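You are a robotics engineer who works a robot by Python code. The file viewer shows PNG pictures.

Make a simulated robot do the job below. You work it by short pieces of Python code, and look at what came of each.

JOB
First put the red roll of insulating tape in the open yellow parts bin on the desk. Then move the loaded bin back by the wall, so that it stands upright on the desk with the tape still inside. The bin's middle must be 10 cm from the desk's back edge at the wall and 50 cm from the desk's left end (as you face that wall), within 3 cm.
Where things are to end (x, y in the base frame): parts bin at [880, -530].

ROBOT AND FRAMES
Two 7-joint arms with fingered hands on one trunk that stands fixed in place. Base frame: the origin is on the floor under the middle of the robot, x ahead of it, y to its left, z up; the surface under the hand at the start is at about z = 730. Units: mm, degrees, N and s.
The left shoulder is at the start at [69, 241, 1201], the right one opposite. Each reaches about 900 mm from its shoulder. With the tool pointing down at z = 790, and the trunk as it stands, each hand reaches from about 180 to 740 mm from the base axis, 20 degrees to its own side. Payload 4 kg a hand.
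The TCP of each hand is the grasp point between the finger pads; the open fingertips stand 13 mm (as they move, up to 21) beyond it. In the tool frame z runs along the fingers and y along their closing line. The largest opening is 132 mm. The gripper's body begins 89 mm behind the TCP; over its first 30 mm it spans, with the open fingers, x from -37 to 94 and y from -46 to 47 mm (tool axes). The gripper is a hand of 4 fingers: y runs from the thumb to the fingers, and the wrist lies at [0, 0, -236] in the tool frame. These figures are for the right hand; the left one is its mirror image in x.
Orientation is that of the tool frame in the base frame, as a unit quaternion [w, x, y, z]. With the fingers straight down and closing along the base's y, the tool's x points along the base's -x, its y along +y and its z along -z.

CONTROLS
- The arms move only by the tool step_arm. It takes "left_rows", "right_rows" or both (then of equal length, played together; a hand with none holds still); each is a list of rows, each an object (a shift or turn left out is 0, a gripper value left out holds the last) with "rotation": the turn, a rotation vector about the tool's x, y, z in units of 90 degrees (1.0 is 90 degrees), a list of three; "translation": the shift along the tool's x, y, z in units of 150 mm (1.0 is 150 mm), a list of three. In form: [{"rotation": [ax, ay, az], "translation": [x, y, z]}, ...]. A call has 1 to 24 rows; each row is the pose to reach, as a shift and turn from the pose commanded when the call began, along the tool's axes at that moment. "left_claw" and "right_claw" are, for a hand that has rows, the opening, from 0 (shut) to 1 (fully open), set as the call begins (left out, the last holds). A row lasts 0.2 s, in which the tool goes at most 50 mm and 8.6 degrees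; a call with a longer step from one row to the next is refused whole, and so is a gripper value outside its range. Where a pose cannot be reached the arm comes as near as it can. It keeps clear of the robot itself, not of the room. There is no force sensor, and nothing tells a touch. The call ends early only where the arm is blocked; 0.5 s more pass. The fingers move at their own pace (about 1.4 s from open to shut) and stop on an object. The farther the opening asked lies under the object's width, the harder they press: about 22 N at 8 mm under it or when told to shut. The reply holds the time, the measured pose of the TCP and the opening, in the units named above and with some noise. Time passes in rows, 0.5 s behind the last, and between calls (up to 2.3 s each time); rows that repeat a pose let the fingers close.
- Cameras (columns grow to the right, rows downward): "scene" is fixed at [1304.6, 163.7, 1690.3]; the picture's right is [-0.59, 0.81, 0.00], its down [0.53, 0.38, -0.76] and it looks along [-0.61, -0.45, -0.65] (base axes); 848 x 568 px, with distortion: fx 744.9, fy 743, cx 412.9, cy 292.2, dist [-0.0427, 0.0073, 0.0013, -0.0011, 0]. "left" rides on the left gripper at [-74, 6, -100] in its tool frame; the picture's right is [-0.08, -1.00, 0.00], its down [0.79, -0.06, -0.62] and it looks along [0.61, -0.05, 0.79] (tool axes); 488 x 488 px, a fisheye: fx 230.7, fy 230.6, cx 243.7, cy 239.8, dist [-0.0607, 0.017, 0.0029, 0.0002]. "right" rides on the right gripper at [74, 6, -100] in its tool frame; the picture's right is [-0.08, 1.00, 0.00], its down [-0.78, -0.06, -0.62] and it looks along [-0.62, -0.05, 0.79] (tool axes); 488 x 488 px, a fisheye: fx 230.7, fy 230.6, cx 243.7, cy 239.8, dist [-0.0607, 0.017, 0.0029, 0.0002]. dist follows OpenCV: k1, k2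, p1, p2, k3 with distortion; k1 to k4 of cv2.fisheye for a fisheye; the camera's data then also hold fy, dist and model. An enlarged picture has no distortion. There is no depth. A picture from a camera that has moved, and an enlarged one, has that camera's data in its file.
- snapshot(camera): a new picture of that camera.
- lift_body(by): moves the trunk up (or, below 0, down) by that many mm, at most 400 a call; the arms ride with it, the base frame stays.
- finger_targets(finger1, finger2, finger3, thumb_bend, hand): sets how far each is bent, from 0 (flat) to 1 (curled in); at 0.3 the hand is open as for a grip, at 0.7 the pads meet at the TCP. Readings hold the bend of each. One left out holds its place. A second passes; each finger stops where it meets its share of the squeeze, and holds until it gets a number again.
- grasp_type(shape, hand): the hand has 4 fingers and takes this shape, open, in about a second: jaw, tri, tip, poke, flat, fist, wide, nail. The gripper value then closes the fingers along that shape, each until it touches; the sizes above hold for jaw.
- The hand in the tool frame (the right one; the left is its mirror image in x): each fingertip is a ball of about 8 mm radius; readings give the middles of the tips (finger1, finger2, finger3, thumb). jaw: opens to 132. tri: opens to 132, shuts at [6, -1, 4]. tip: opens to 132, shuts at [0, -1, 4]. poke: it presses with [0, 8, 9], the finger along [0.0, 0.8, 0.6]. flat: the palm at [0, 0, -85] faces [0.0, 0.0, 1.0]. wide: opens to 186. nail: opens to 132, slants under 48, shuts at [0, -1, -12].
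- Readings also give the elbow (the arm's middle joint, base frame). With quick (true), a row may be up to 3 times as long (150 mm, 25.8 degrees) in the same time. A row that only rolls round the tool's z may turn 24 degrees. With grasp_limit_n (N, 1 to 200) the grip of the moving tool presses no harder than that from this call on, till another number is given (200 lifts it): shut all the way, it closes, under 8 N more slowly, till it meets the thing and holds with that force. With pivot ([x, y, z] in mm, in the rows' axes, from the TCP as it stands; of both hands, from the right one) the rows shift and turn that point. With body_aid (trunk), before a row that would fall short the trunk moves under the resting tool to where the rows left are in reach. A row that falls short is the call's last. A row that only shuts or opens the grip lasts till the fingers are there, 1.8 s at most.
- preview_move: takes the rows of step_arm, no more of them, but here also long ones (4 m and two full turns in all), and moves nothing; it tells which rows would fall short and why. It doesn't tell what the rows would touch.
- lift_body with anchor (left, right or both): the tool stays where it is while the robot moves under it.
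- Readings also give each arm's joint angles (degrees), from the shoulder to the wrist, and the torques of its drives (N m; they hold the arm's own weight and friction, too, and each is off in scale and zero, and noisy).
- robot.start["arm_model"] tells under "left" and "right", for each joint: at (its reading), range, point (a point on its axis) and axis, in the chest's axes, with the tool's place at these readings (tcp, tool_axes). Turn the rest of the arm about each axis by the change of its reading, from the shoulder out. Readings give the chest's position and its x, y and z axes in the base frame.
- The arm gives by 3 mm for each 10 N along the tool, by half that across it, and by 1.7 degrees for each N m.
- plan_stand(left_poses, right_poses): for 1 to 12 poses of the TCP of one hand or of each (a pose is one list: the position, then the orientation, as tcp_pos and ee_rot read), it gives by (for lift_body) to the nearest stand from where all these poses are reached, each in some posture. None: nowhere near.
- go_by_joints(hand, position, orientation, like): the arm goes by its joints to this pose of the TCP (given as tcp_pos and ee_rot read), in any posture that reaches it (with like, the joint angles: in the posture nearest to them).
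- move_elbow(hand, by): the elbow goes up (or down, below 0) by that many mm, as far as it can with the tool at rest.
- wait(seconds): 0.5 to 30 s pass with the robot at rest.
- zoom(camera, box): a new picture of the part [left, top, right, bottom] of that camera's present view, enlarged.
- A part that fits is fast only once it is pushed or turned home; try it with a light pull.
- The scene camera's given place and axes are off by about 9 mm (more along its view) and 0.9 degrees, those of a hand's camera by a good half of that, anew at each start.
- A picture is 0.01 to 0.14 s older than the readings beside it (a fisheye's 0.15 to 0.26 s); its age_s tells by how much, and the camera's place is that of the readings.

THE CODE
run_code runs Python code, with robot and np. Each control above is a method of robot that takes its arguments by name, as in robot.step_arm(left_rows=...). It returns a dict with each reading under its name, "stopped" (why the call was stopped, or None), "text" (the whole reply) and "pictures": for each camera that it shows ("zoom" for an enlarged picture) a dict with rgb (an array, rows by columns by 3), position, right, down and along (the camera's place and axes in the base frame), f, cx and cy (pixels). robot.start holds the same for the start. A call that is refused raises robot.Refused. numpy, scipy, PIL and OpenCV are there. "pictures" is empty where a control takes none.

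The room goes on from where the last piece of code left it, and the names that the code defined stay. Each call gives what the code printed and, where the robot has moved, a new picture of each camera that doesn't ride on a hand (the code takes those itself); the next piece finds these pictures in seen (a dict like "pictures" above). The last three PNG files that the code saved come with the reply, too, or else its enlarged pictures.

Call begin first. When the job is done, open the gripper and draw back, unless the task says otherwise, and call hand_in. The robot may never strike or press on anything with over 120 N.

Request:
begin()

```text
The code runs in /workdir/runs/start0.
time_s: 0.0
left_tcp_pos: [502.8, -40.0, 1075.8]
left_ee_rot: [0.0, 0.0, 1.0, 0.0]
left_finger_gap: 132.2
left_shape: jaw
left_bend: [0.3, 0.3, 0.3, 0.3]
left_fingertips: [[-23.0, 73.5, 4.5], [0.2, 74.0, 4.8], [22.3, 74.3, 5.8], [0.4, -76.5, 3.9]]
left_joint angles: [125.6, 4.9, 67.5, 84.8, 123.9, 76.3, -20.6]
left_joint torques: [17.95, 1.83, 6.81, -2.41, -0.13, 0.04, 0.02]
left_elbow: [368.9, 244.0, 1371.8]
right_tcp_pos: [356.1, -428.6, 1010.6]
right_ee_rot: [0.0, 0.0, 1.0, 0.0]
right_finger_gap: 131.8
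right_shape: jaw
right_bend: [0.3, 0.3, 0.3, 0.3]
right_fingertips: [[23.1, 74.1, 5.5], [0.0, 73.9, 5.6], [-22.8, 73.3, 5.5], [0.4, -75.2, 3.8]]
right_joint angles: [137.9, -16.9, -56.4, 127.8, -118.0, 53.9, 1.2]
right_joint torques: [12.8, -1.03, -3.82, -3.03, -0.09, 0.2, 0.17]
right_elbow: [324.9, -163.6, 1420.7]
trunk travel left (down, up): [-214.0, 137.0]
chest position: [49.2, 0.1, 1202.4]
chest axes: [[0.9973, 0.0, -0.0741], [0.0, 1.0, 0.0], [0.0741, 0.0, 0.9973]]
at 0 s; pictures: scene
```

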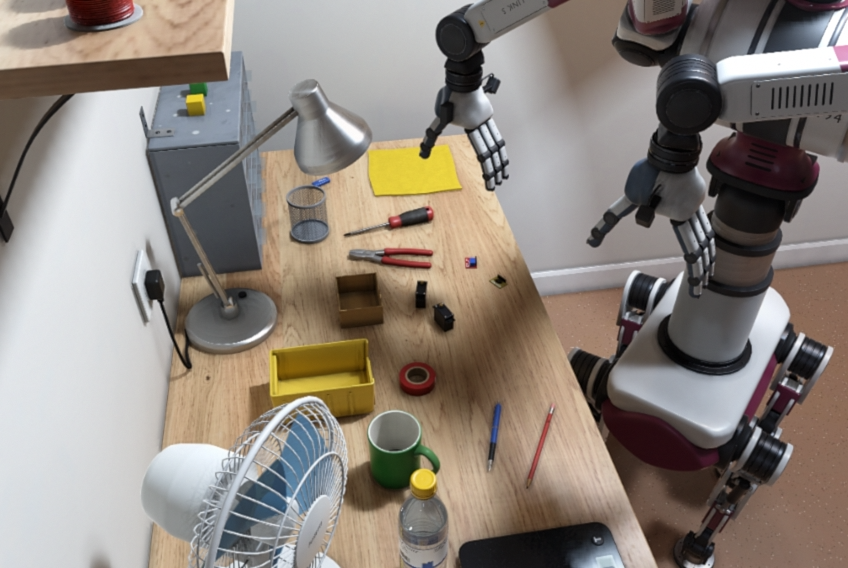

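```python
import numpy as np, cv2
from PIL import Image
print(robot.start.keys())
for k,v in robot.start['pictures'].items():
    print(k,{a:b for a,b in v.items() if a!='rgb'})
print(robot.start['arm_model'])
r=robot.zoom(camera='scene',box=[240,300,480,480])
print({a:b for a,b in r['pictures']['zoom'].items() if a!='rgb'})
Image.fromarray(r['pictures']['zoom']['rgb']).save('z1.png')
l=robot.snapshot(camera='left'); rr=robot.snapshot(camera='right')
Image.fromarray(l['pictures']['left']['rgb']).resize((976,976)).save('l.png')
Image.fromarray(rr['pictures']['right']['rgb']).resize((976,976)).save('r.png')
print({a:b for a,b in l['pictures']['left'].items() if a!='rgb'})
print({a:b for a,b in rr['pictures']['right'].items() if a!='rgb'})
```

```text
dict_keys(['stopped', 'text', 'time_s', 'left_tcp_pos', 'left_ee_rot', 'left_finger_gap', 'left_shape', 'left_bend', 'left_fingertips', 'left_joint angles', 'left_joint torques', 'left_elbow', 'right_tcp_pos', 'right_ee_rot', 'right_finger_gap', 'right_shape', 'right_bend', 'right_fingertips', 'right_joint angles', 'right_joint torques', 'right_elbow', 'trunk travel left (down, up)', 'chest position', 'chest axes', 'pictures', 'arm_model'])
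scene {'position': array([1304.6,  163.7, 1690.3]), 'right': array([-0.588 ,  0.8088,  0.    ]), 'down': array([ 0.526 ,  0.3824, -0.7597]), 'along': array([-0.6144, -0.4467, -0.6503]), 'f': 744.9, 'cx': 412.9, 'cy': 292.2, 'fy': 743.0, 'dist': array([-0.0427,  0.0073,  0.0013, -0.0011,  0.    ]), 'model': 'radial', 'age_s': 0.08}
right {'position': array([ 282.7, -425. , 1108.5]), 'right': array([ 0.0773,  0.997 , -0.001 ]), 'down': array([ 0.7847, -0.0601,  0.6169]), 'along': array([ 0.615 , -0.0484, -0.7871]), 'f': 230.7, 'cx': 243.7, 'cy': 239.8, 'fy': 230.6, 'dist': array([-0.0607,  0.017 ,  0.0029,  0.0002]), 'model': 'fisheye', 'age_s': 0.206}
left {'position': array([ 577. ,  -35.2, 1175.6]), 'right': array([ 7.830e-02, -9.969e-01,  4.000e-04]), 'down': array([-0.7852, -0.0614,  0.6162]), 'along': array([-0.6142, -0.0485, -0.7876]), 'f': 230.7, 'cx': 243.7, 'cy': 239.8, 'fy': 230.6, 'dist': array([-0.0607,  0.017 ,  0.0029,  0.0002]), 'model': 'fisheye', 'age_s': 0.193}
{'left': {'at': [125.65, 4.95, 67.51, 84.81, 123.92, 76.29, -20.63], 'range': [[-66.0, 170.0], [-23.0, 147.0], [-147.0, 147.0], [2.0, 144.0], [-164.0, 164.0], [-115.0, 115.0], [-172.0, 172.0]], 'point': [[20.0, 170.2, 0.0], [20.0, 241.2, 0.0], [103.4, 250.1, 59.8], [306.6, 242.8, 191.2], [366.8, 155.8, 188.2], [444.3, -40.0, 142.8], [448.4, -40.0, 88.0]], 'axis': [[0.0, -1.0, 0.0], [-0.5828, 0.0, 0.8126], [-0.8096, -0.0863, -0.5807], [0.5117, 0.381, -0.77], [-0.3597, 0.909, 0.2107], [0.933, 0.353, 0.0699], [-0.0747, 0.0, 0.9972]], 'slides': [False, False, False, False, False, False, False], 'tcp': [462.0, -40.0, -92.9], 'tool_axes': [[-0.9972, -0.0007, -0.0747], [-0.0007, 1.0, -0.0001], [0.0747, 0.0, -0.9972]]}, 'right': {'at': [137.92, -16.9, -56.44, 127.76, -117.99, 53.95, 1.15], 'range': [[-66.0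, 170.0], [-23.0, 147.0], [-147.0, 147.0], [2.0, 144.0], [-164.0, 164.0], [-115.0, 115.0], [-172.0, 172.0]], 'point': [[20.0, -170.2, 0.0], [20.0, -241.2, 0.0], [86.0, -211.3, 73.1], [257.5, -165.7, 237.9], [289.7, -255.5, 192.1], [302.6, -429.7, 65.9], [306.7, -429.7, 11.1]], 'axis': [[0.0, -1.0, 0.0], [0.7422, 0.0, -0.6701], [0.6412, 0.2906, 0.7102], [0.5109, 0.5289, -0.6777], [0.06, -0.8083, -0.5857], [0.997, 0.0199, 0.0746], [0.0746, 0.0, -0.9972]], 'slides': [False, False, False, False, False, False, False], 'tcp': [320.2, -429.7, -169.8], 'tool_axes': [[-0.9972, 0.0002, -0.0746], [0.0002, 1.0, 0.0], [0.0746, 0.0, -0.9972]]}}
{'position': array([1304.6,  163.7, 1690.3]), 'right': array([-0.588 ,  0.8088,  0.    ]), 'down': array([ 0.526 ,  0.3824, -0.7597]), 'along': array([-0.6144, -0.4467, -0.6503]), 'f': 2352.1, 'cx': 591.4, 'cy': -24.7, 'age_s': 0.08}
{'position': array([ 577. ,  -35.2, 1175.6]), 'right': array([ 7.830e-02, -9.969e-01,  4.000e-04]), 'down': array([-0.7852, -0.0614,  0.6162]), 'along': array([-0.6142, -0.0485, -0.7876]), 'f': 230.7, 'cx': 243.7, 'cy': 239.8, 'fy': 230.6, 'dist': array([-0.0607,  0.017 ,  0.0029,  0.0002]), 'model': 'fisheye', 'age_s': 0.193}
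{'position': array([ 282.7, -425. , 1108.5]), 'right': array([ 0.0773,  0.997 , -0.001 ]), 'down': array([ 0.7847, -0.0601,  0.6169]), 'along': array([ 0.615 , -0.0484, -0.7871]), 'f': 230.7, 'cx': 243.7, 'cy': 239.8, 'fy': 230.6, 'dist': array([-0.0607,  0.017 ,  0.0029,  0.0002]), 'model': 'fisheye', 'age_s': 0.206}
at 0 s; pictures: z1.png, l.png, r.png
```

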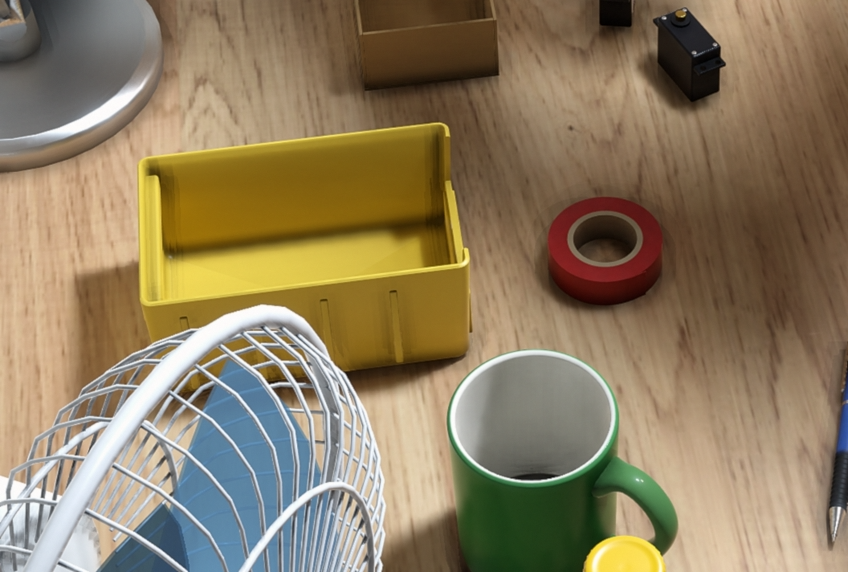

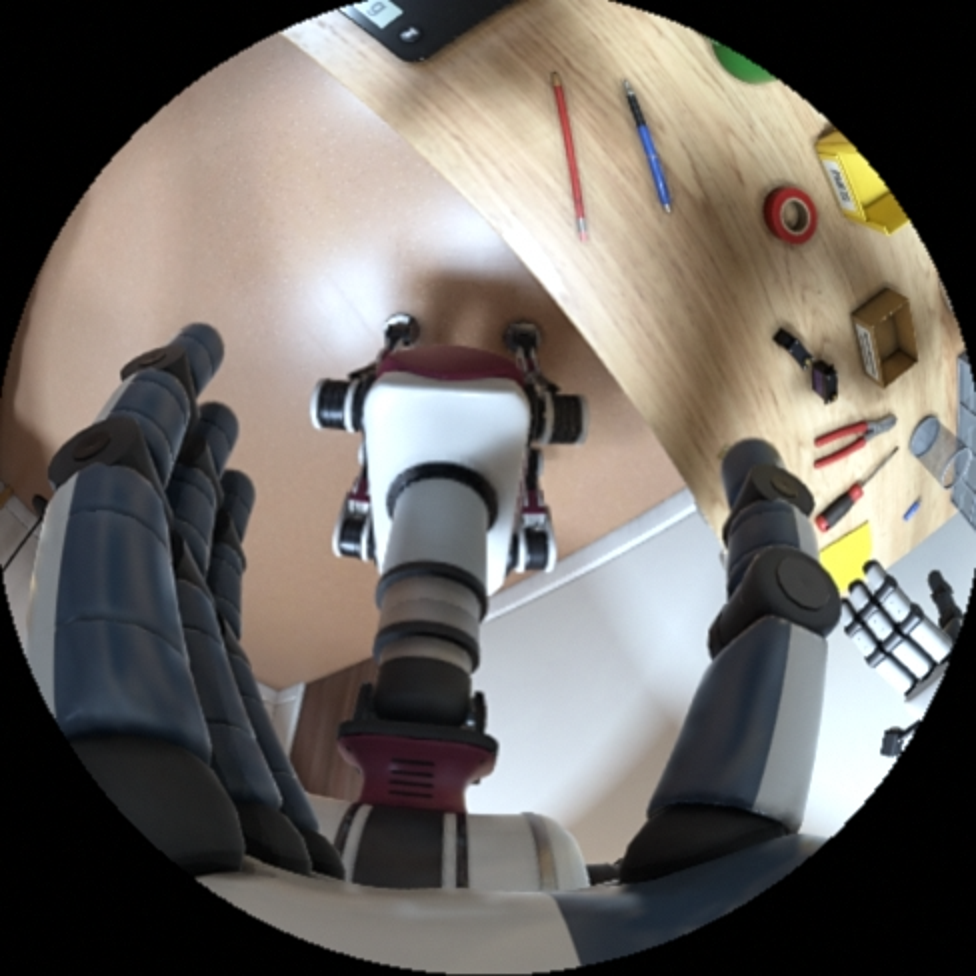

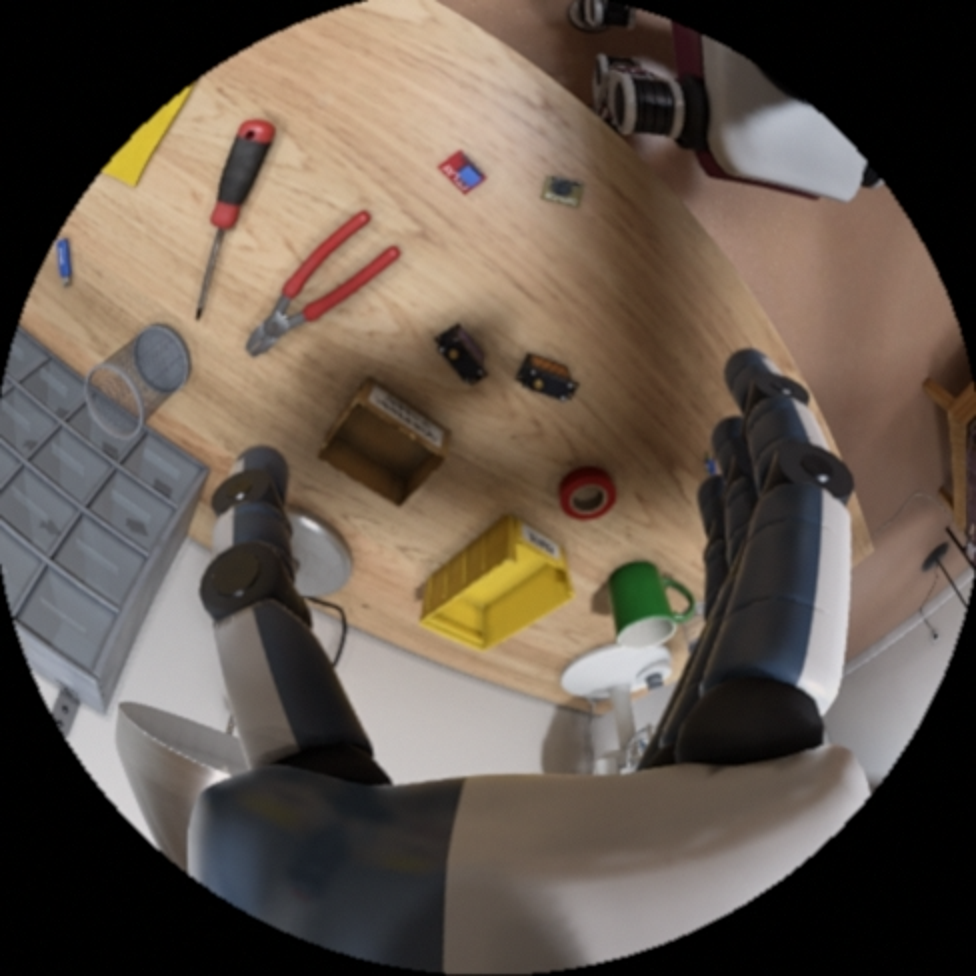

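```python
from scipy.spatial.transform import Rotation as Rot
def ray(p,u,v):
    fx=p['f']; fy=p.get('fy',fx)
    K=np.array([[fx,0,p['cx']],[0,fy,p['cy']],[0,0,1.]])
    m=p.get('model')
    if m=='fisheye':
        xd=(u-p['cx'])/fx; yd=(v-p['cy'])/fy
        td=np.hypot(xd,yd); t=td; k=p['dist']
        for i in range(30):
            t=td/(1+k[0]*t**2+k[1]*t**4+k[2]*t**6+k[3]*t**8)
        d=np.array([np.sin(t)*xd/max(td,1e-9),np.sin(t)*yd/max(td,1e-9),np.cos(t)])
    elif m=='radial':
        q=cv2.undistortPoints(np.array([[[u,v]]],float),K,np.array(p['dist'],float))[0,0]
        d=np.array([q[0],q[1],1.])
    else:
        d=np.array([(u-p['cx'])/fx,(v-p['cy'])/fy,1.])
    w=d[0]*np.array(p['right'])+d[1]*np.array(p['down'])+d[2]*np.array(p['along'])
    return np.array(p['position'],float), w/np.linalg.norm(w)
def onz(p,u,v,z):
    o,d=ray(p,u,v); return o+d*(z-o[2])/d[2]
def proj(p,P):
    P=np.asarray(P,float); D=P-np.array(p['position'])
    x=D@np.array(p['right']); y=D@np.array(p['down']); z=D@np.array(p['along'])
    fx=p['f']; fy=p.get('fy',fx); m=p.get('model')
    if m=='fisheye':
        r=np.hypot(x,y); t=np.arctan2(r,z); k=p['dist']
        td=t*(1+k[0]*t**2+k[1]*t**4+k[2]*t**6+k[3]*t**8)
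        xd=td*x/np.maximum(r,1e-9); yd=td*y/np.maximum(r,1e-9)
    else:
        xd=x/z; yd=y/z
        if m=='radial':
            k1,k2,p1,p2,k3=p['dist']; r2=xd**2+yd**2; s=1+k1*r2+k2*r2**2+k3*r2**3
            xd,yd=xd*s+2*p1*xd*yd+p2*(r2+2*xd**2), yd*s+p1*(r2+2*yd**2)+2*p2*xd*yd
    return np.stack([fx*xd+p['cx'],fy*yd+p['cy']],-1)
def tri(obs):
    A=np.zeros((3,3));b=np.zeros(3)
    rs=[ray(*o) for o in obs]
    for o,d in rs:
        M=np.eye(3)-np.outer(d,d);A+=M;b+=M@o
    X=np.linalg.solve(A,b)
    return X,[round(float(np.linalg.norm(np.cross(X-o,d))),1) for o,d in rs]
def ortho(p,z,x0,x1,y0,y1,s=1.0,grid=100):
    # picture: up=+x, left=+y
    xs=np.arange(x1,x0,-1/s); ys=np.arange(y1,y0,-1/s)
    X,Y=np.meshgrid(xs,ys,indexing='ij')
    uv=proj(p,np.stack([X,Y,np.full_like(X,z)],-1)).astype(np.float32)
    im=cv2.remap(p['rgb'],uv[...,0],uv[...,1],cv2.INTER_CUBIC).copy()
    if grid:
        for x in range(int(np.ceil(x0/grid)*grid),int(x1),grid):
            r=int((x1-x)*s); cv2.line(im,(0,r),(im.shape[1],r),(0,255,255),1); cv2.putText(im,str(x),(2,r-2),0,0.4,(0,0,255),1)
        for y in range(int(np.ceil(y0/grid)*grid),int(y1),grid):
            c=int((y1-y)*s); cv2.line(im,(c,0),(c,im.shape[0]),(0,255,255),1); cv2.putText(im,str(y),(c+2,12),0,0.4,(0,0,255),1)
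    return im
def save(im,n,sc=1):
    if sc!=1: im=cv2.resize(im,None,fx=sc,fy=sc,interpolation=cv2.INTER_CUBIC)
    Image.fromarray(im).save(n)
S0=robot.start['pictures']['scene']; R0=rr['pictures']['right']; L0=l['pictures']['left']; Z1=r['pictures']['zoom']
save(ortho(S0,730,0,1300,-1200,300,0.7),'o1.png')
save(ortho(R0,730,0,1300,-1200,300,0.7),'o2.png')
save(S0['rgb'],'s.png',2)
print(tri([(Z1,604,238),(R0,589/2,497/2),(L0,795/2,213/2)]))
```

```text
(array([ 604.02898933, -343.71418196,  755.46497256]), [8.1, 11.3, 15.8])
at 0 s; pictures: o1.png, o2.png, s.png
```

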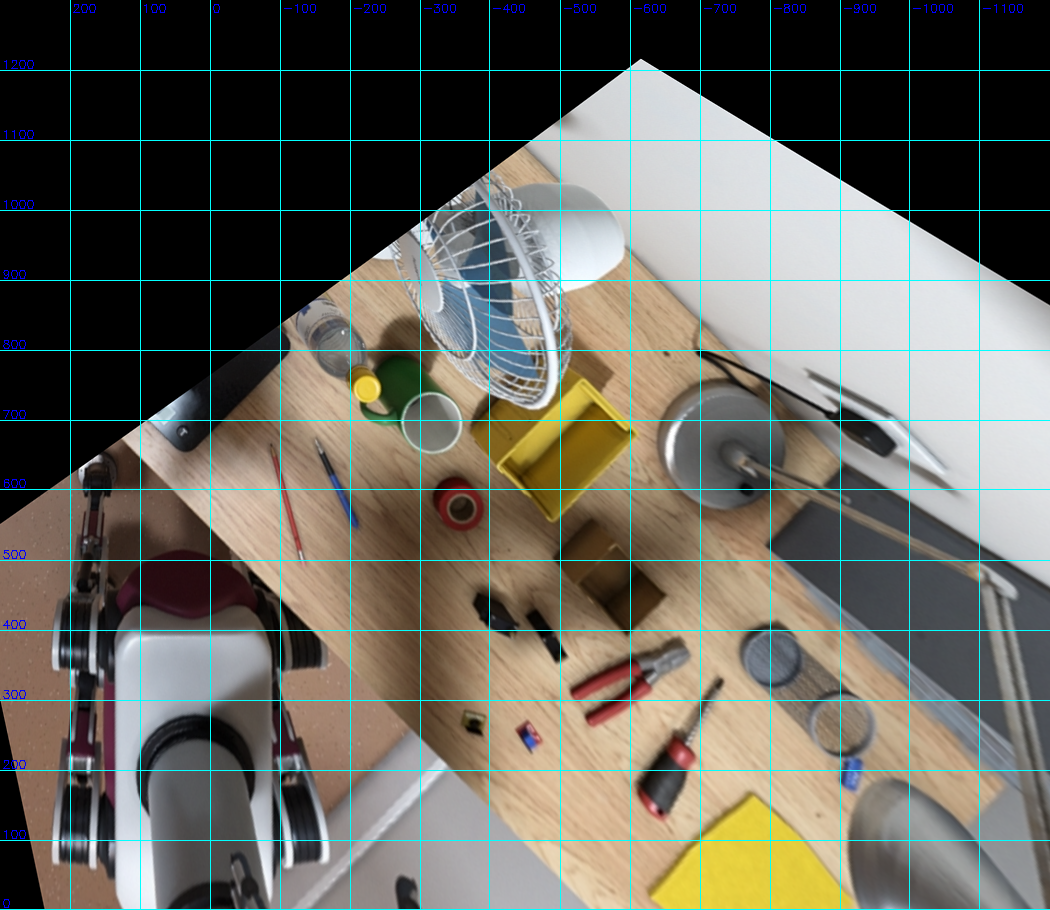

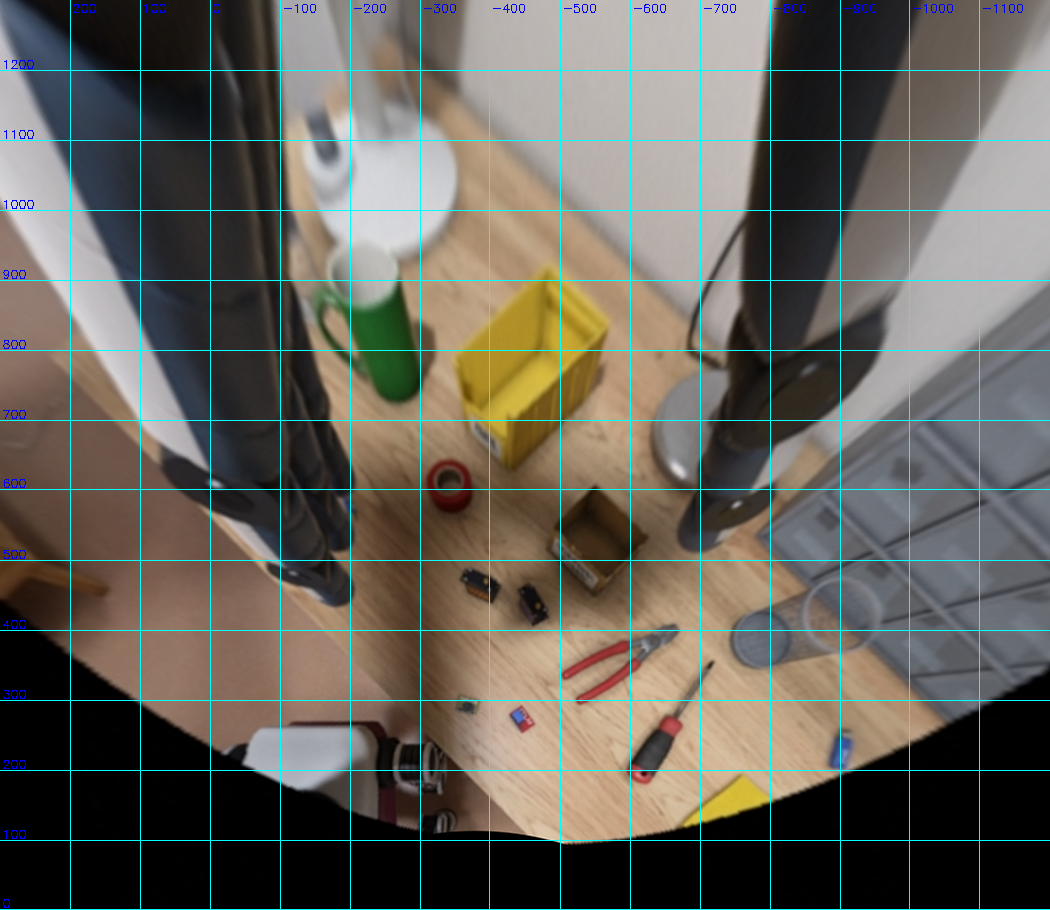

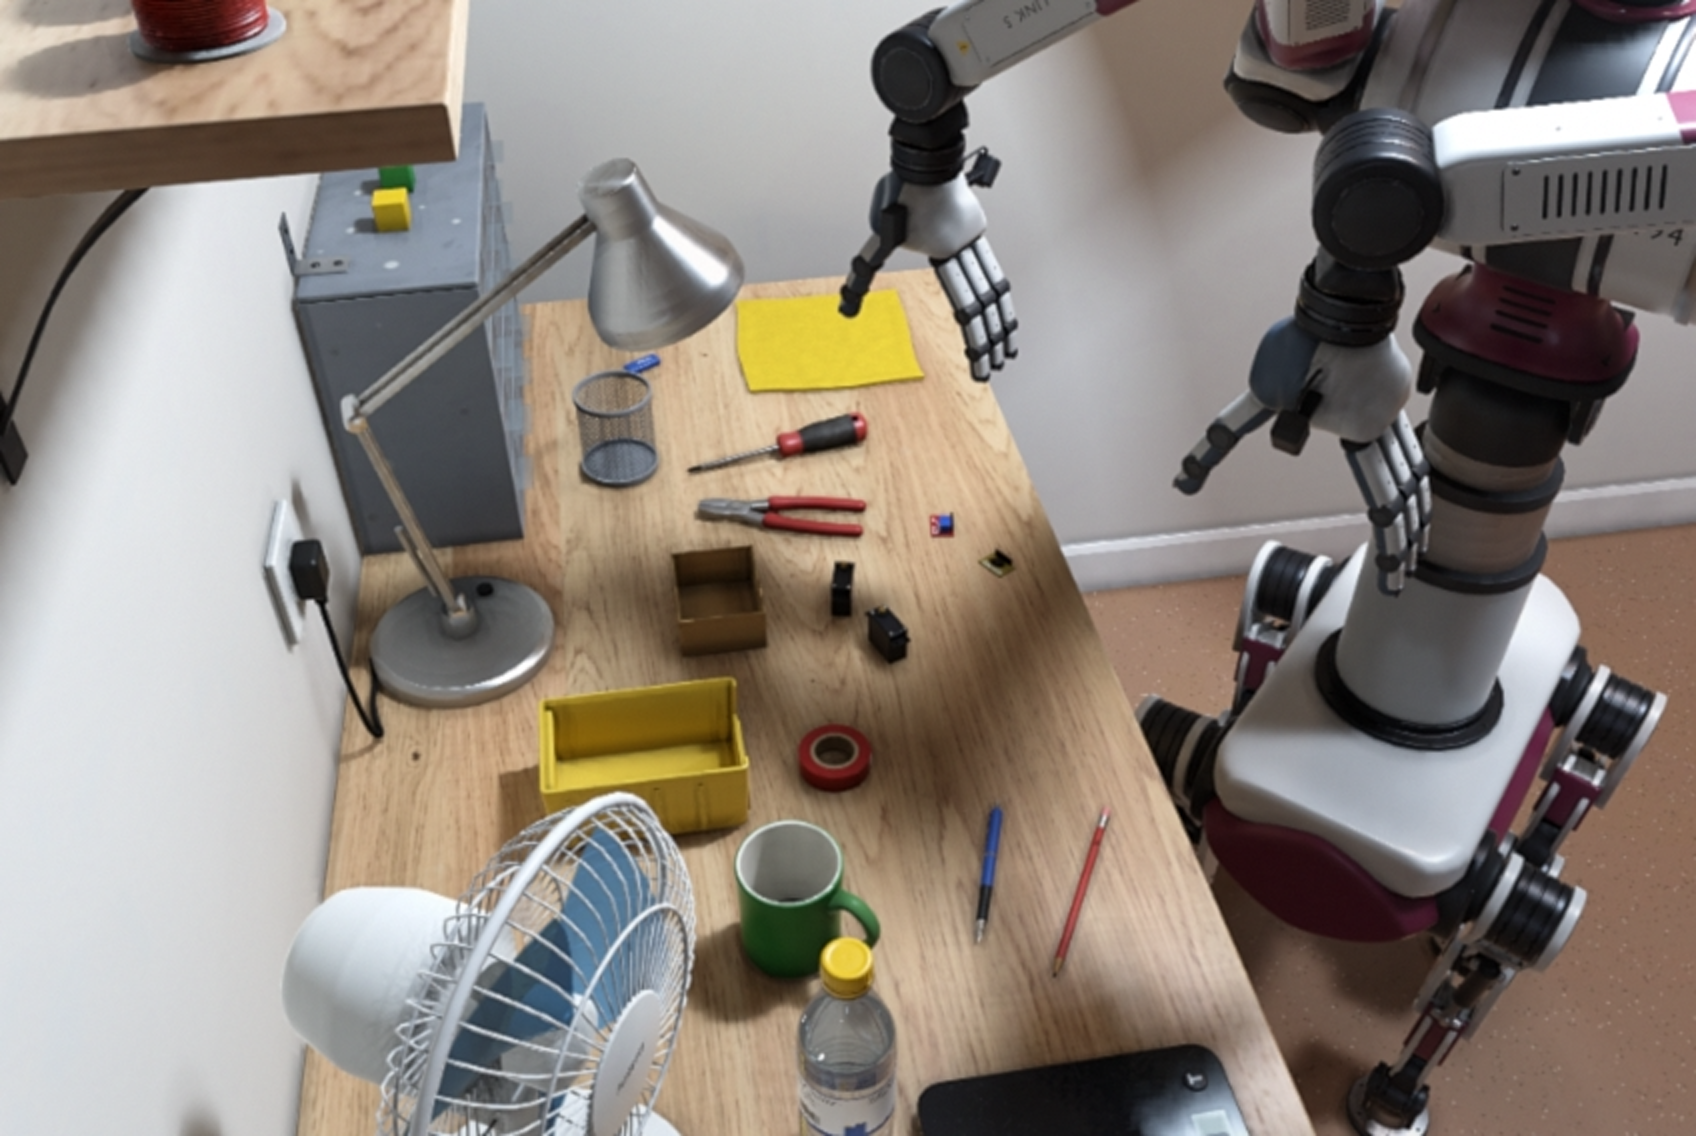

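```python
r2=robot.zoom(camera='right',box=[0,244,244,488]); Zr=r2['pictures']['zoom']; save(Zr['rgb'],'a.png')
r3=robot.zoom(camera='right',box=[200,220,380,400]); Zr2=r3['pictures']['zoom']; save(Zr2['rgb'],'b.png')
print(Zr['rgb'].shape,{a:b for a,b in Zr.items() if a!='rgb'})
print(Zr2['rgb'].shape,{a:b for a,b in Zr2.items() if a!='rgb'})
# lamp rim points along scene ray
for z in (950,1000,1050,1100,1150,1200):
    P=onz(S0,335,150,z); print(z,P.round(),proj(R0,P)*2)
def quat(R): 
    q=Rot.from_matrix(R).as_quat(); return [q[3],q[0],q[1],q[2]]
def Rm(q): return Rot.from_quat([q[1],q[2],q[3],q[0]]).as_matrix()
Rdown=Rm([0,0,1,0])
def Rz(a): return Rot.from_euler('z',a,degrees=True).as_matrix()
for pos in ([600,-340,745],[745,-460,800],[880,-530,800]):
  for yaw in (-50,40):
    o=robot.plan_stand(right_poses=[pos+quat(Rz(yaw)@Rdown)])
    print(pos,yaw,o['text'])
```

```text
(488, 488, 3) {'position': array([ 282.7, -425. , 1108.5]), 'right': array([ 0.0773,  0.997 , -0.001 ]), 'down': array([ 0.7847, -0.0601,  0.6169]), 'along': array([ 0.615 , -0.0484, -0.7871]), 'f': 215.5, 'cx': 462.0, 'cy': 25.6, 'age_s': 0.206}
(488, 488, 3) {'position': array([ 282.7, -425. , 1108.5]), 'right': array([ 0.0773,  0.997 , -0.001 ]), 'down': array([ 0.7847, -0.0601,  0.6169]), 'along': array([ 0.615 , -0.0484, -0.7871]), 'f': 420.0, 'cx': 104.6, 'cy': 41.9, 'age_s': 0.206}
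950 [ 345. -724.  950.] [ 35.36081014 432.30713589]
1000 [ 410. -664. 1000.] [ 84.93864157 563.23139387]
1050 [ 475. -604. 1050.] [179.26711745 716.14189446]
1100 [ 540. -544. 1100.] [308.20532817 849.03966456]
1150 [ 605. -484. 1150.] [432.52604482 934.13218328]
1200 [ 669. -424. 1200.] [530.24866144 981.05837861]
[600, -340, 745] -50 by: -100.0
[600, -340, 745] 40 by: -100.0
[745, -460, 800] -50 by: -200.0
[745, -460, 800] 40 by: -200.0
[880, -530, 800] -50 by: None
[880, -530, 800] 40 by: None
at 0 s; pictures: scene, a.png, b.png
```

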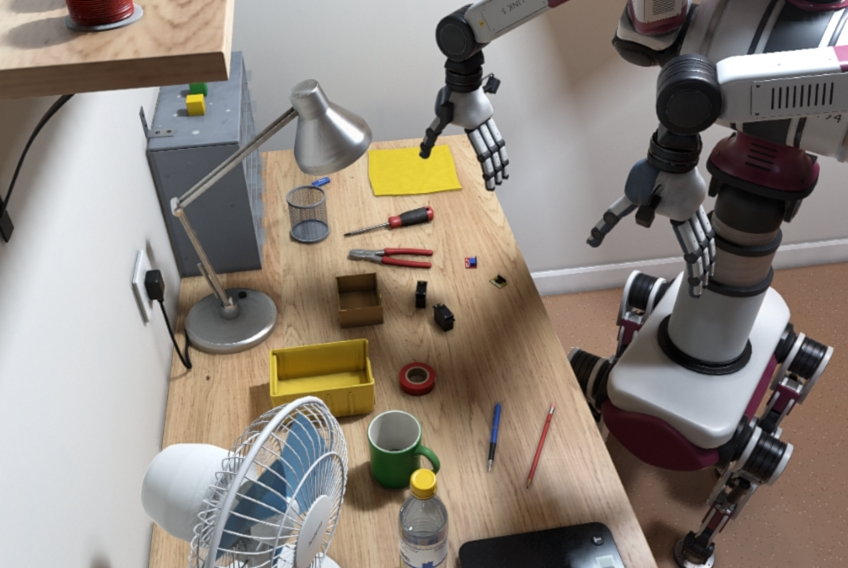

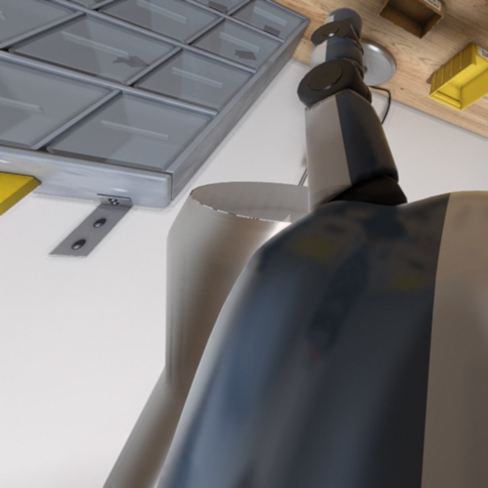

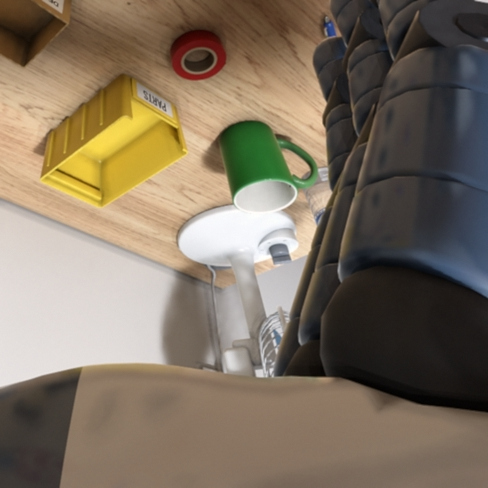

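```python
ST={}
def upd(o):
    for k,v in o.items():
        if k not in ('pictures','text'): ST[k]=v
    return o
upd(robot.start)
def pose(h): return np.array(ST[h+'_tcp_pos'],float), Rm(ST[h+'_ee_rot'])
def mkrows(h,P,R=None,step=35,astep=7,nmin=1):
    p0,R0_=pose(h)
    if R is None: R=R0_
    t=R0_.T@(np.array(P,float)-p0); rv=Rot.from_matrix(R0_.T@R).as_rotvec(degrees=True)
    n=int(max(nmin,np.ceil(np.linalg.norm(t)/step),np.ceil(np.linalg.norm(rv)/astep)))
    return [{'translation':list(t*(i/n)/150),'rotation':list(rv*(i/n)/90)} for i in range(1,n+1)]
def show(h):
    p,R=pose(h)
    print(h,'tcp',p.round(1),'z',R[:,2].round(3),'y',R[:,1].round(3),'gap',ST[h+'_finger_gap'],'elbow',ST[h+'_elbow'],'q',ST[h+'_joint angles'])
def mv(h,P,R=None,step=35,astep=7,claw=None,quiet=False,**kw):
    if R is None: R=pose(h)[1]
    for it in range(6):
        rows=mkrows(h,P,R,step,astep)
        last=len(rows)<=24
        a={h+'_rows':rows[:24]}
        if claw is not None: a[h+'_claw']=claw
        o=upd(robot.step_arm(**a,**kw))
        if o['stopped']: print('STOPPED',o['stopped']); break
        if last: break
    if not quiet: show(h)
    return o
def pv(h,P,R=None,step=35,astep=7):
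    rows=mkrows(h,P,R,step,astep)
    if len(rows)>24: rows=mkrows(h,P,R,step*len(rows)/23,astep*len(rows)/23)
    o=robot.preview_move(**{h+'_rows':rows}); print(o['text']); return o
def snap(c):
    o=robot.snapshot(camera=c); return o['pictures'][c]
def zoom(c,box): return robot.zoom(camera=c,box=box)['pictures']['zoom']
pv('left',[520,-60,1076],Rz(125)@Rdown)
```

```text
every row is in reach
left fingertips at the last pose, as now bent (base frame): [[446.0, -84.0, 1071.0], [460.0, -103.0, 1071.0], [473.0, -121.0, 1071.0], [583.0, -16.0, 1072.0]]
at 0 s; pictures: scene
```

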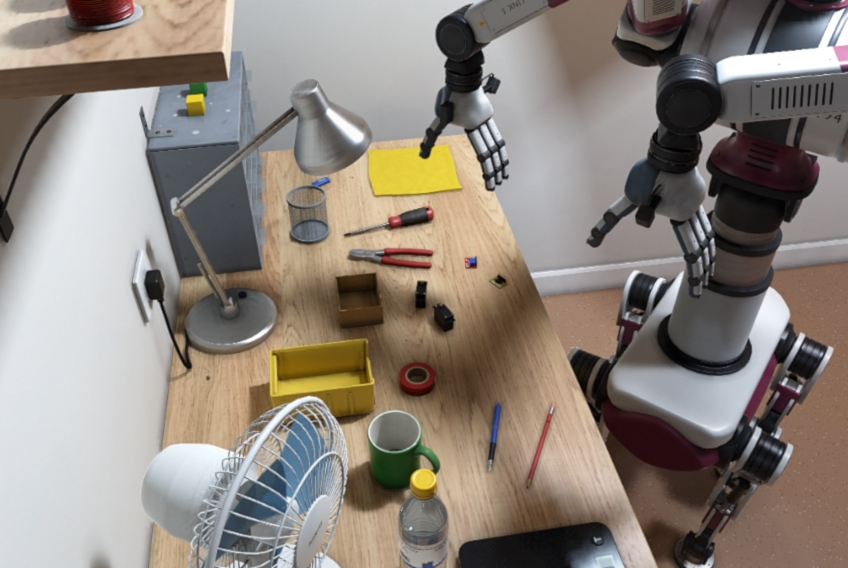

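```python
mv('left',[520,-60,1076],Rz(125)@Rdown)
robot.wait(seconds=0.5)
L1=snap('left'); save(L1['rgb'],'l.png',2)
def Rax(a,ang): a=np.array(a,float); return Rot.from_rotvec(a/np.linalg.norm(a)*ang,degrees=True).as_matrix()
def tiltR(head,tilt,spin=0,base=None):
    # tool z tilted from down toward heading 'head' by tilt; spin about tool z. spin 0: tool -x points along heading
    R=Rz(head)@Rax([0,1,0],-tilt)@Rdown@Rz(spin)
    return R
print(tiltR(-50,40).round(2))
pv('left',[560,-90,1130],tiltR(-45,35,180))
```

```text
left tcp [ 520.9  -61.7 1075.9] z [-0.001 -0.002 -1.   ] y [-0.817 -0.577  0.002] gap 132.2 elbow [342.3, 183.8, 1405.5] q [133.8, -5.3, 52.0, 77.0, 142.4, 68.6, 92.6]
[[-0.49  0.77  0.41]
 [ 0.59  0.64 -0.49]
 [-0.64  0.   -0.77]]
every row is in reach
left fingertips at the last pose, as now bent (base frame): [[495.0, -129.0, 1113.0], [509.0, -143.0, 1126.0], [522.0, -156.0, 1139.0], [615.0, -37.0, 1127.0]]
at 5 s; pictures: scene, l.png
```

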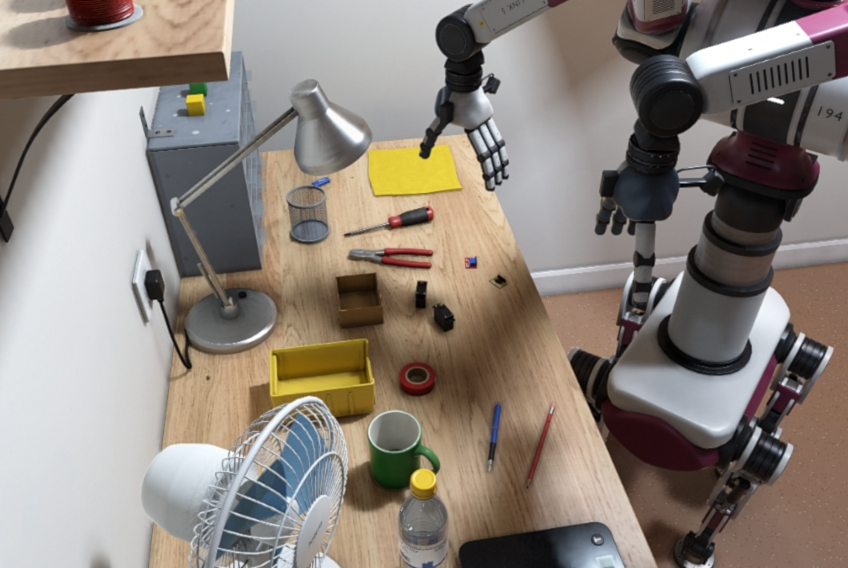

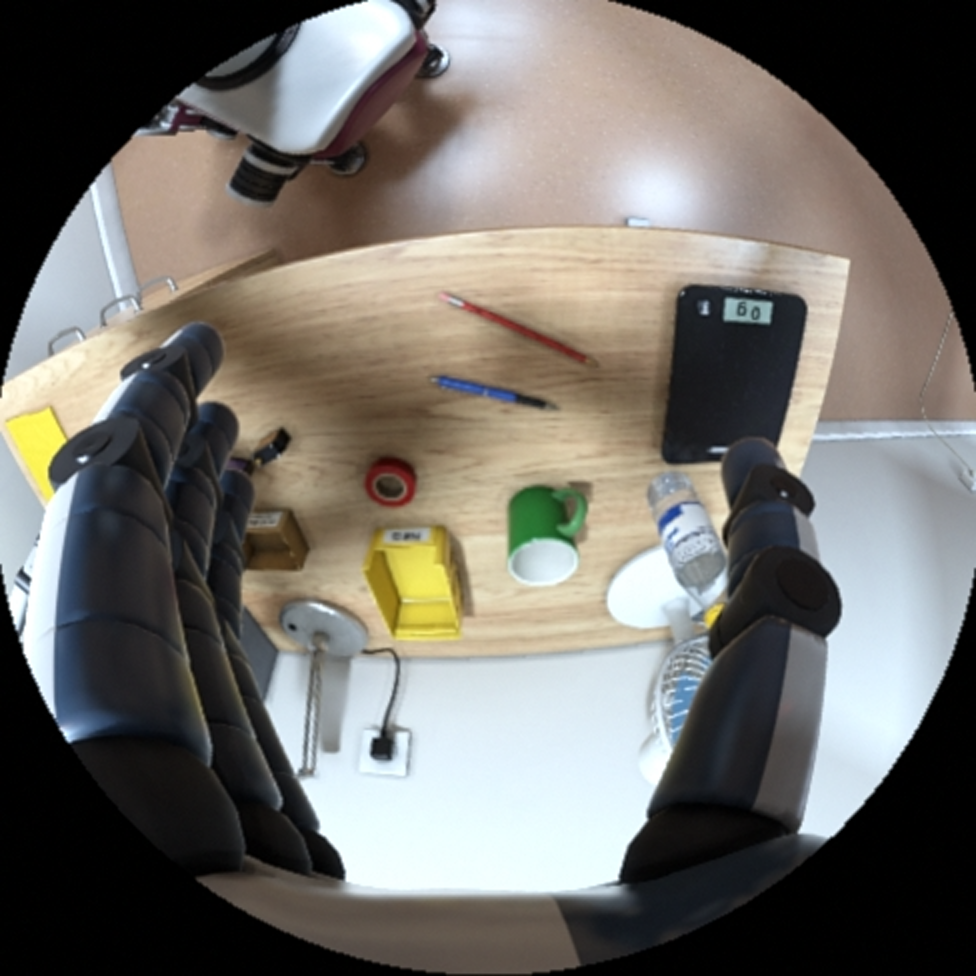

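```python
ZL1=zoom('left',[165,220,265,335]); save(ZL1['rgb'],'a.png',2)
save(ortho(L1,730,100,1500,-1000,400,0.7),'o1.png')
mv('left',[540,-80,1130],tiltR(-45,30,180))
robot.wait(seconds=0.5)
L2=snap('left'); save(L2['rgb'],'l.png',2)
```

```text
left tcp [ 538.4  -79.1 1130.7] z [ 0.357 -0.355 -0.864] y [-0.707 -0.707 -0.002] gap 132.2 elbow [291.5, 243.3, 1469.3] q [147.6, 3.9, 48.2, 99.9, 133.7, 32.0, 112.6]
at 7 s; pictures: scene, a.png, o1.png, l.png
```

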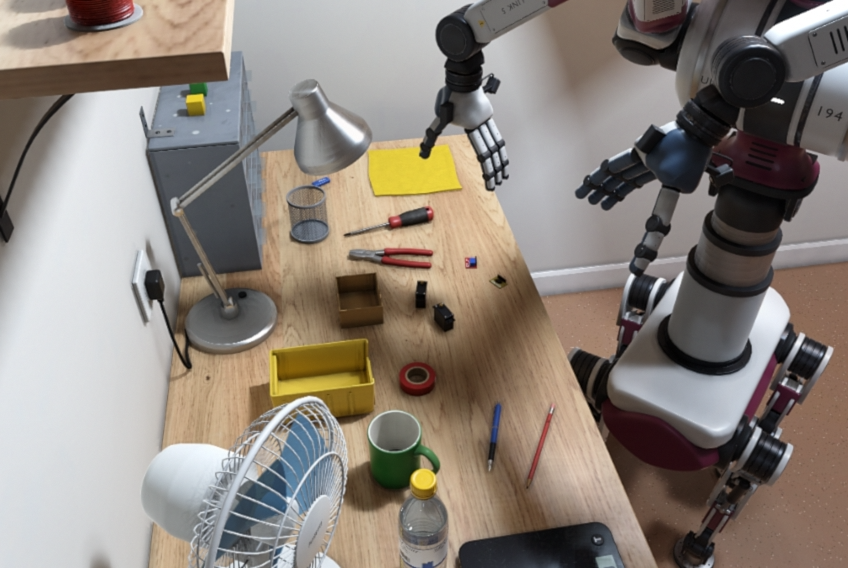

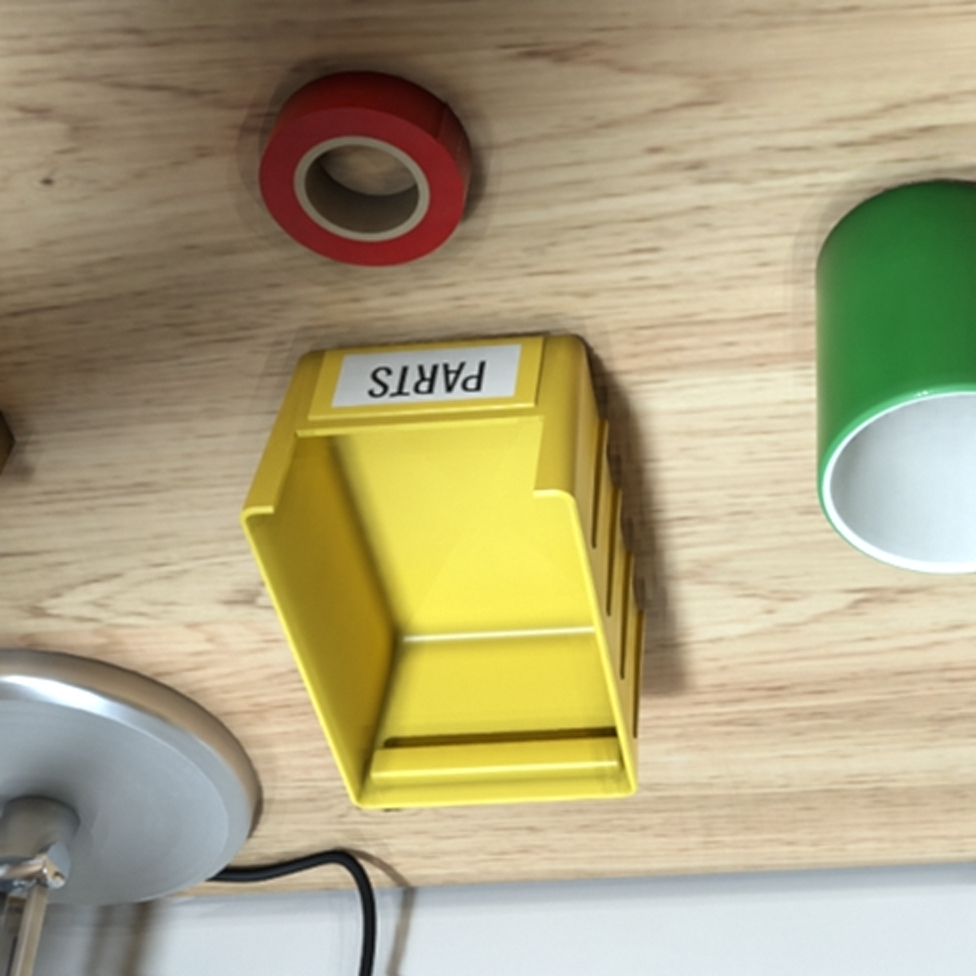

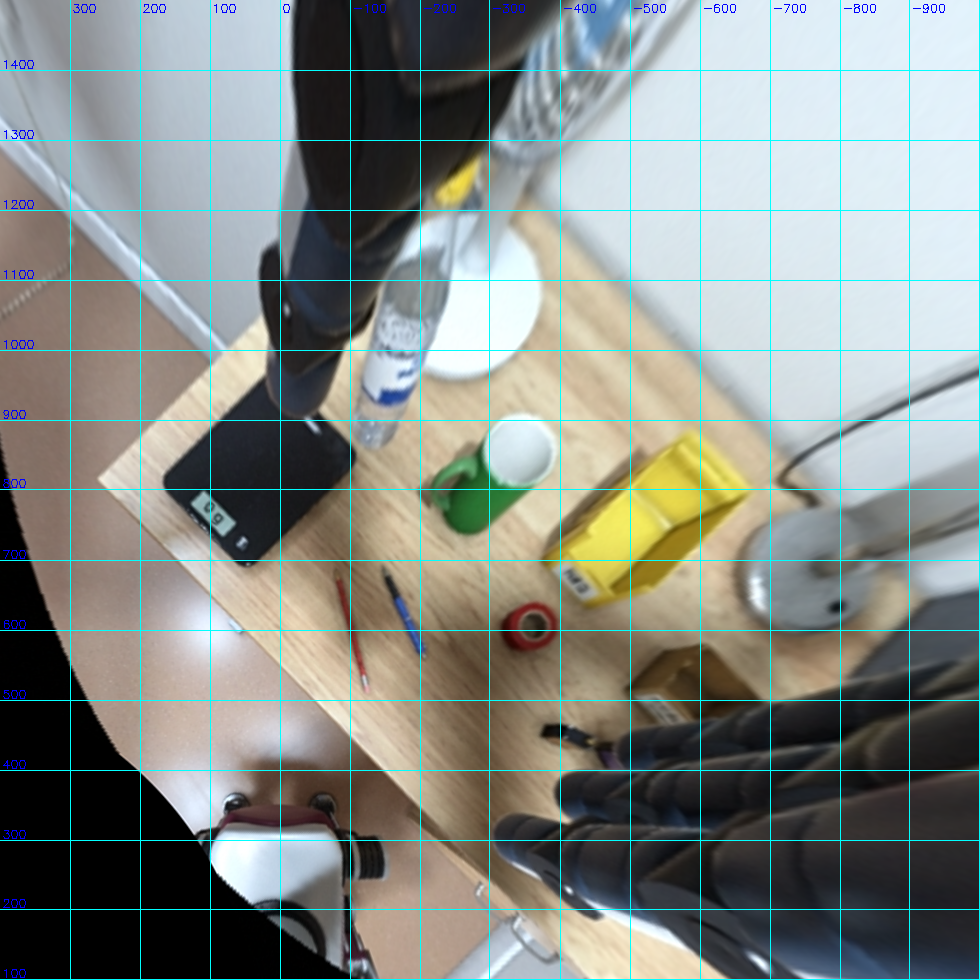

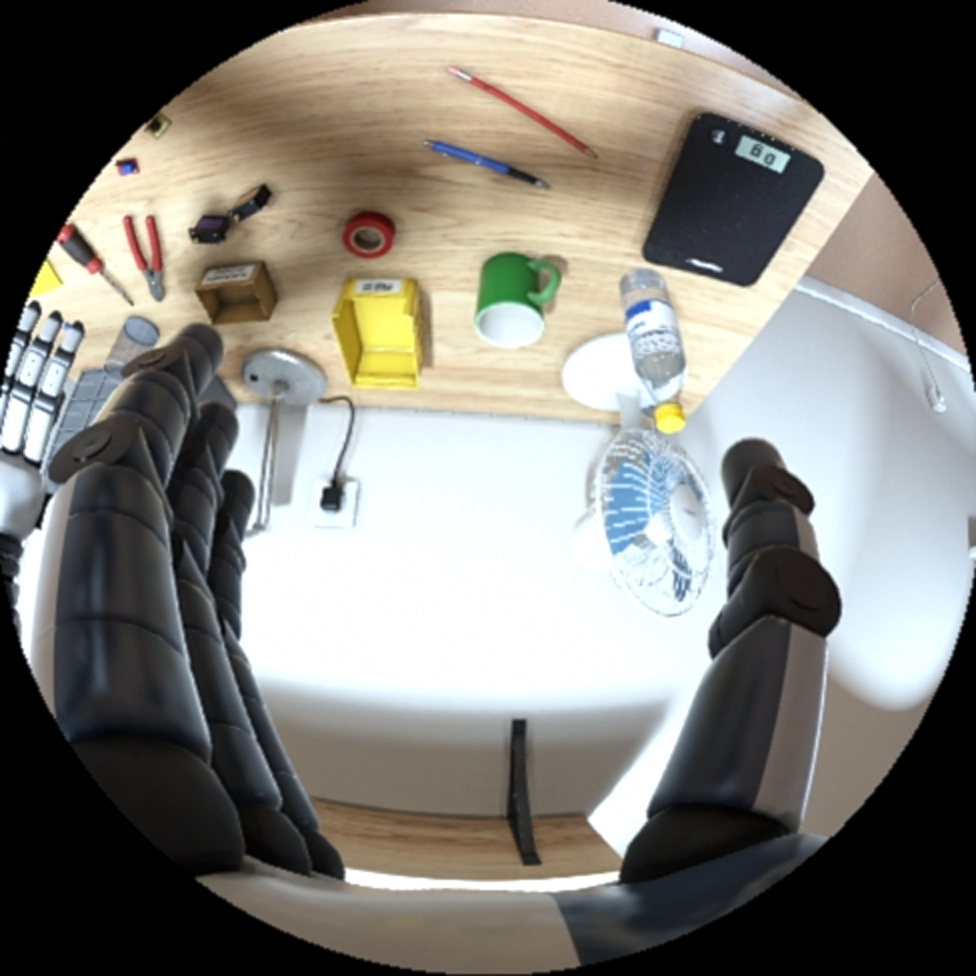

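```python
VIEWS=[]
def grab(c,boxes):
    out=[]
    for b in boxes:
        z=zoom(c,b); z['cam']=c; VIEWS.append(z); out.append(z)
    return out
Z1['cam']='scene'; VIEWS.append(Z1)
ZL1['cam']='left'; VIEWS.append(ZL1)
Zr2['cam']='right'; VIEWS.append(Zr2)
ZL2=grab('left',[[110,60,280,230],[220,50,390,220]])
grab('scene',[[150,280,480,500],[330,200,640,410],[330,360,660,568]])
mv('left',[560,30,1100],tiltR(-70,10,180))
robot.wait(seconds=0.5)
ZL3=grab('left',[[140,150,300,310],[250,120,430,300]])
save(ZL3[0]['rgb'],'a.png',1.5); save(ZL3[1]['rgb'],'b.png',1.5)
pv('right',[450,-310,980],tiltR(-40,0))
```

```text
left tcp [ 561.    31.4 1100.8] z [ 0.052 -0.165 -0.985] y [-0.941 -0.339  0.007] gap 132.2 elbow [339.7, 305.9, 1402.9] q [133.3, 14.4, 54.0, 85.7, 135.1, 64.4, 71.3]
every row is in reach
right fingertips at the last pose, as now bent (base frame): [[480.0, -240.0, 974.0], [497.0, -254.0, 974.0], [515.0, -269.0, 974.0], [402.0, -368.0, 975.0]]
at 9 s; pictures: scene, a.png, b.png
```

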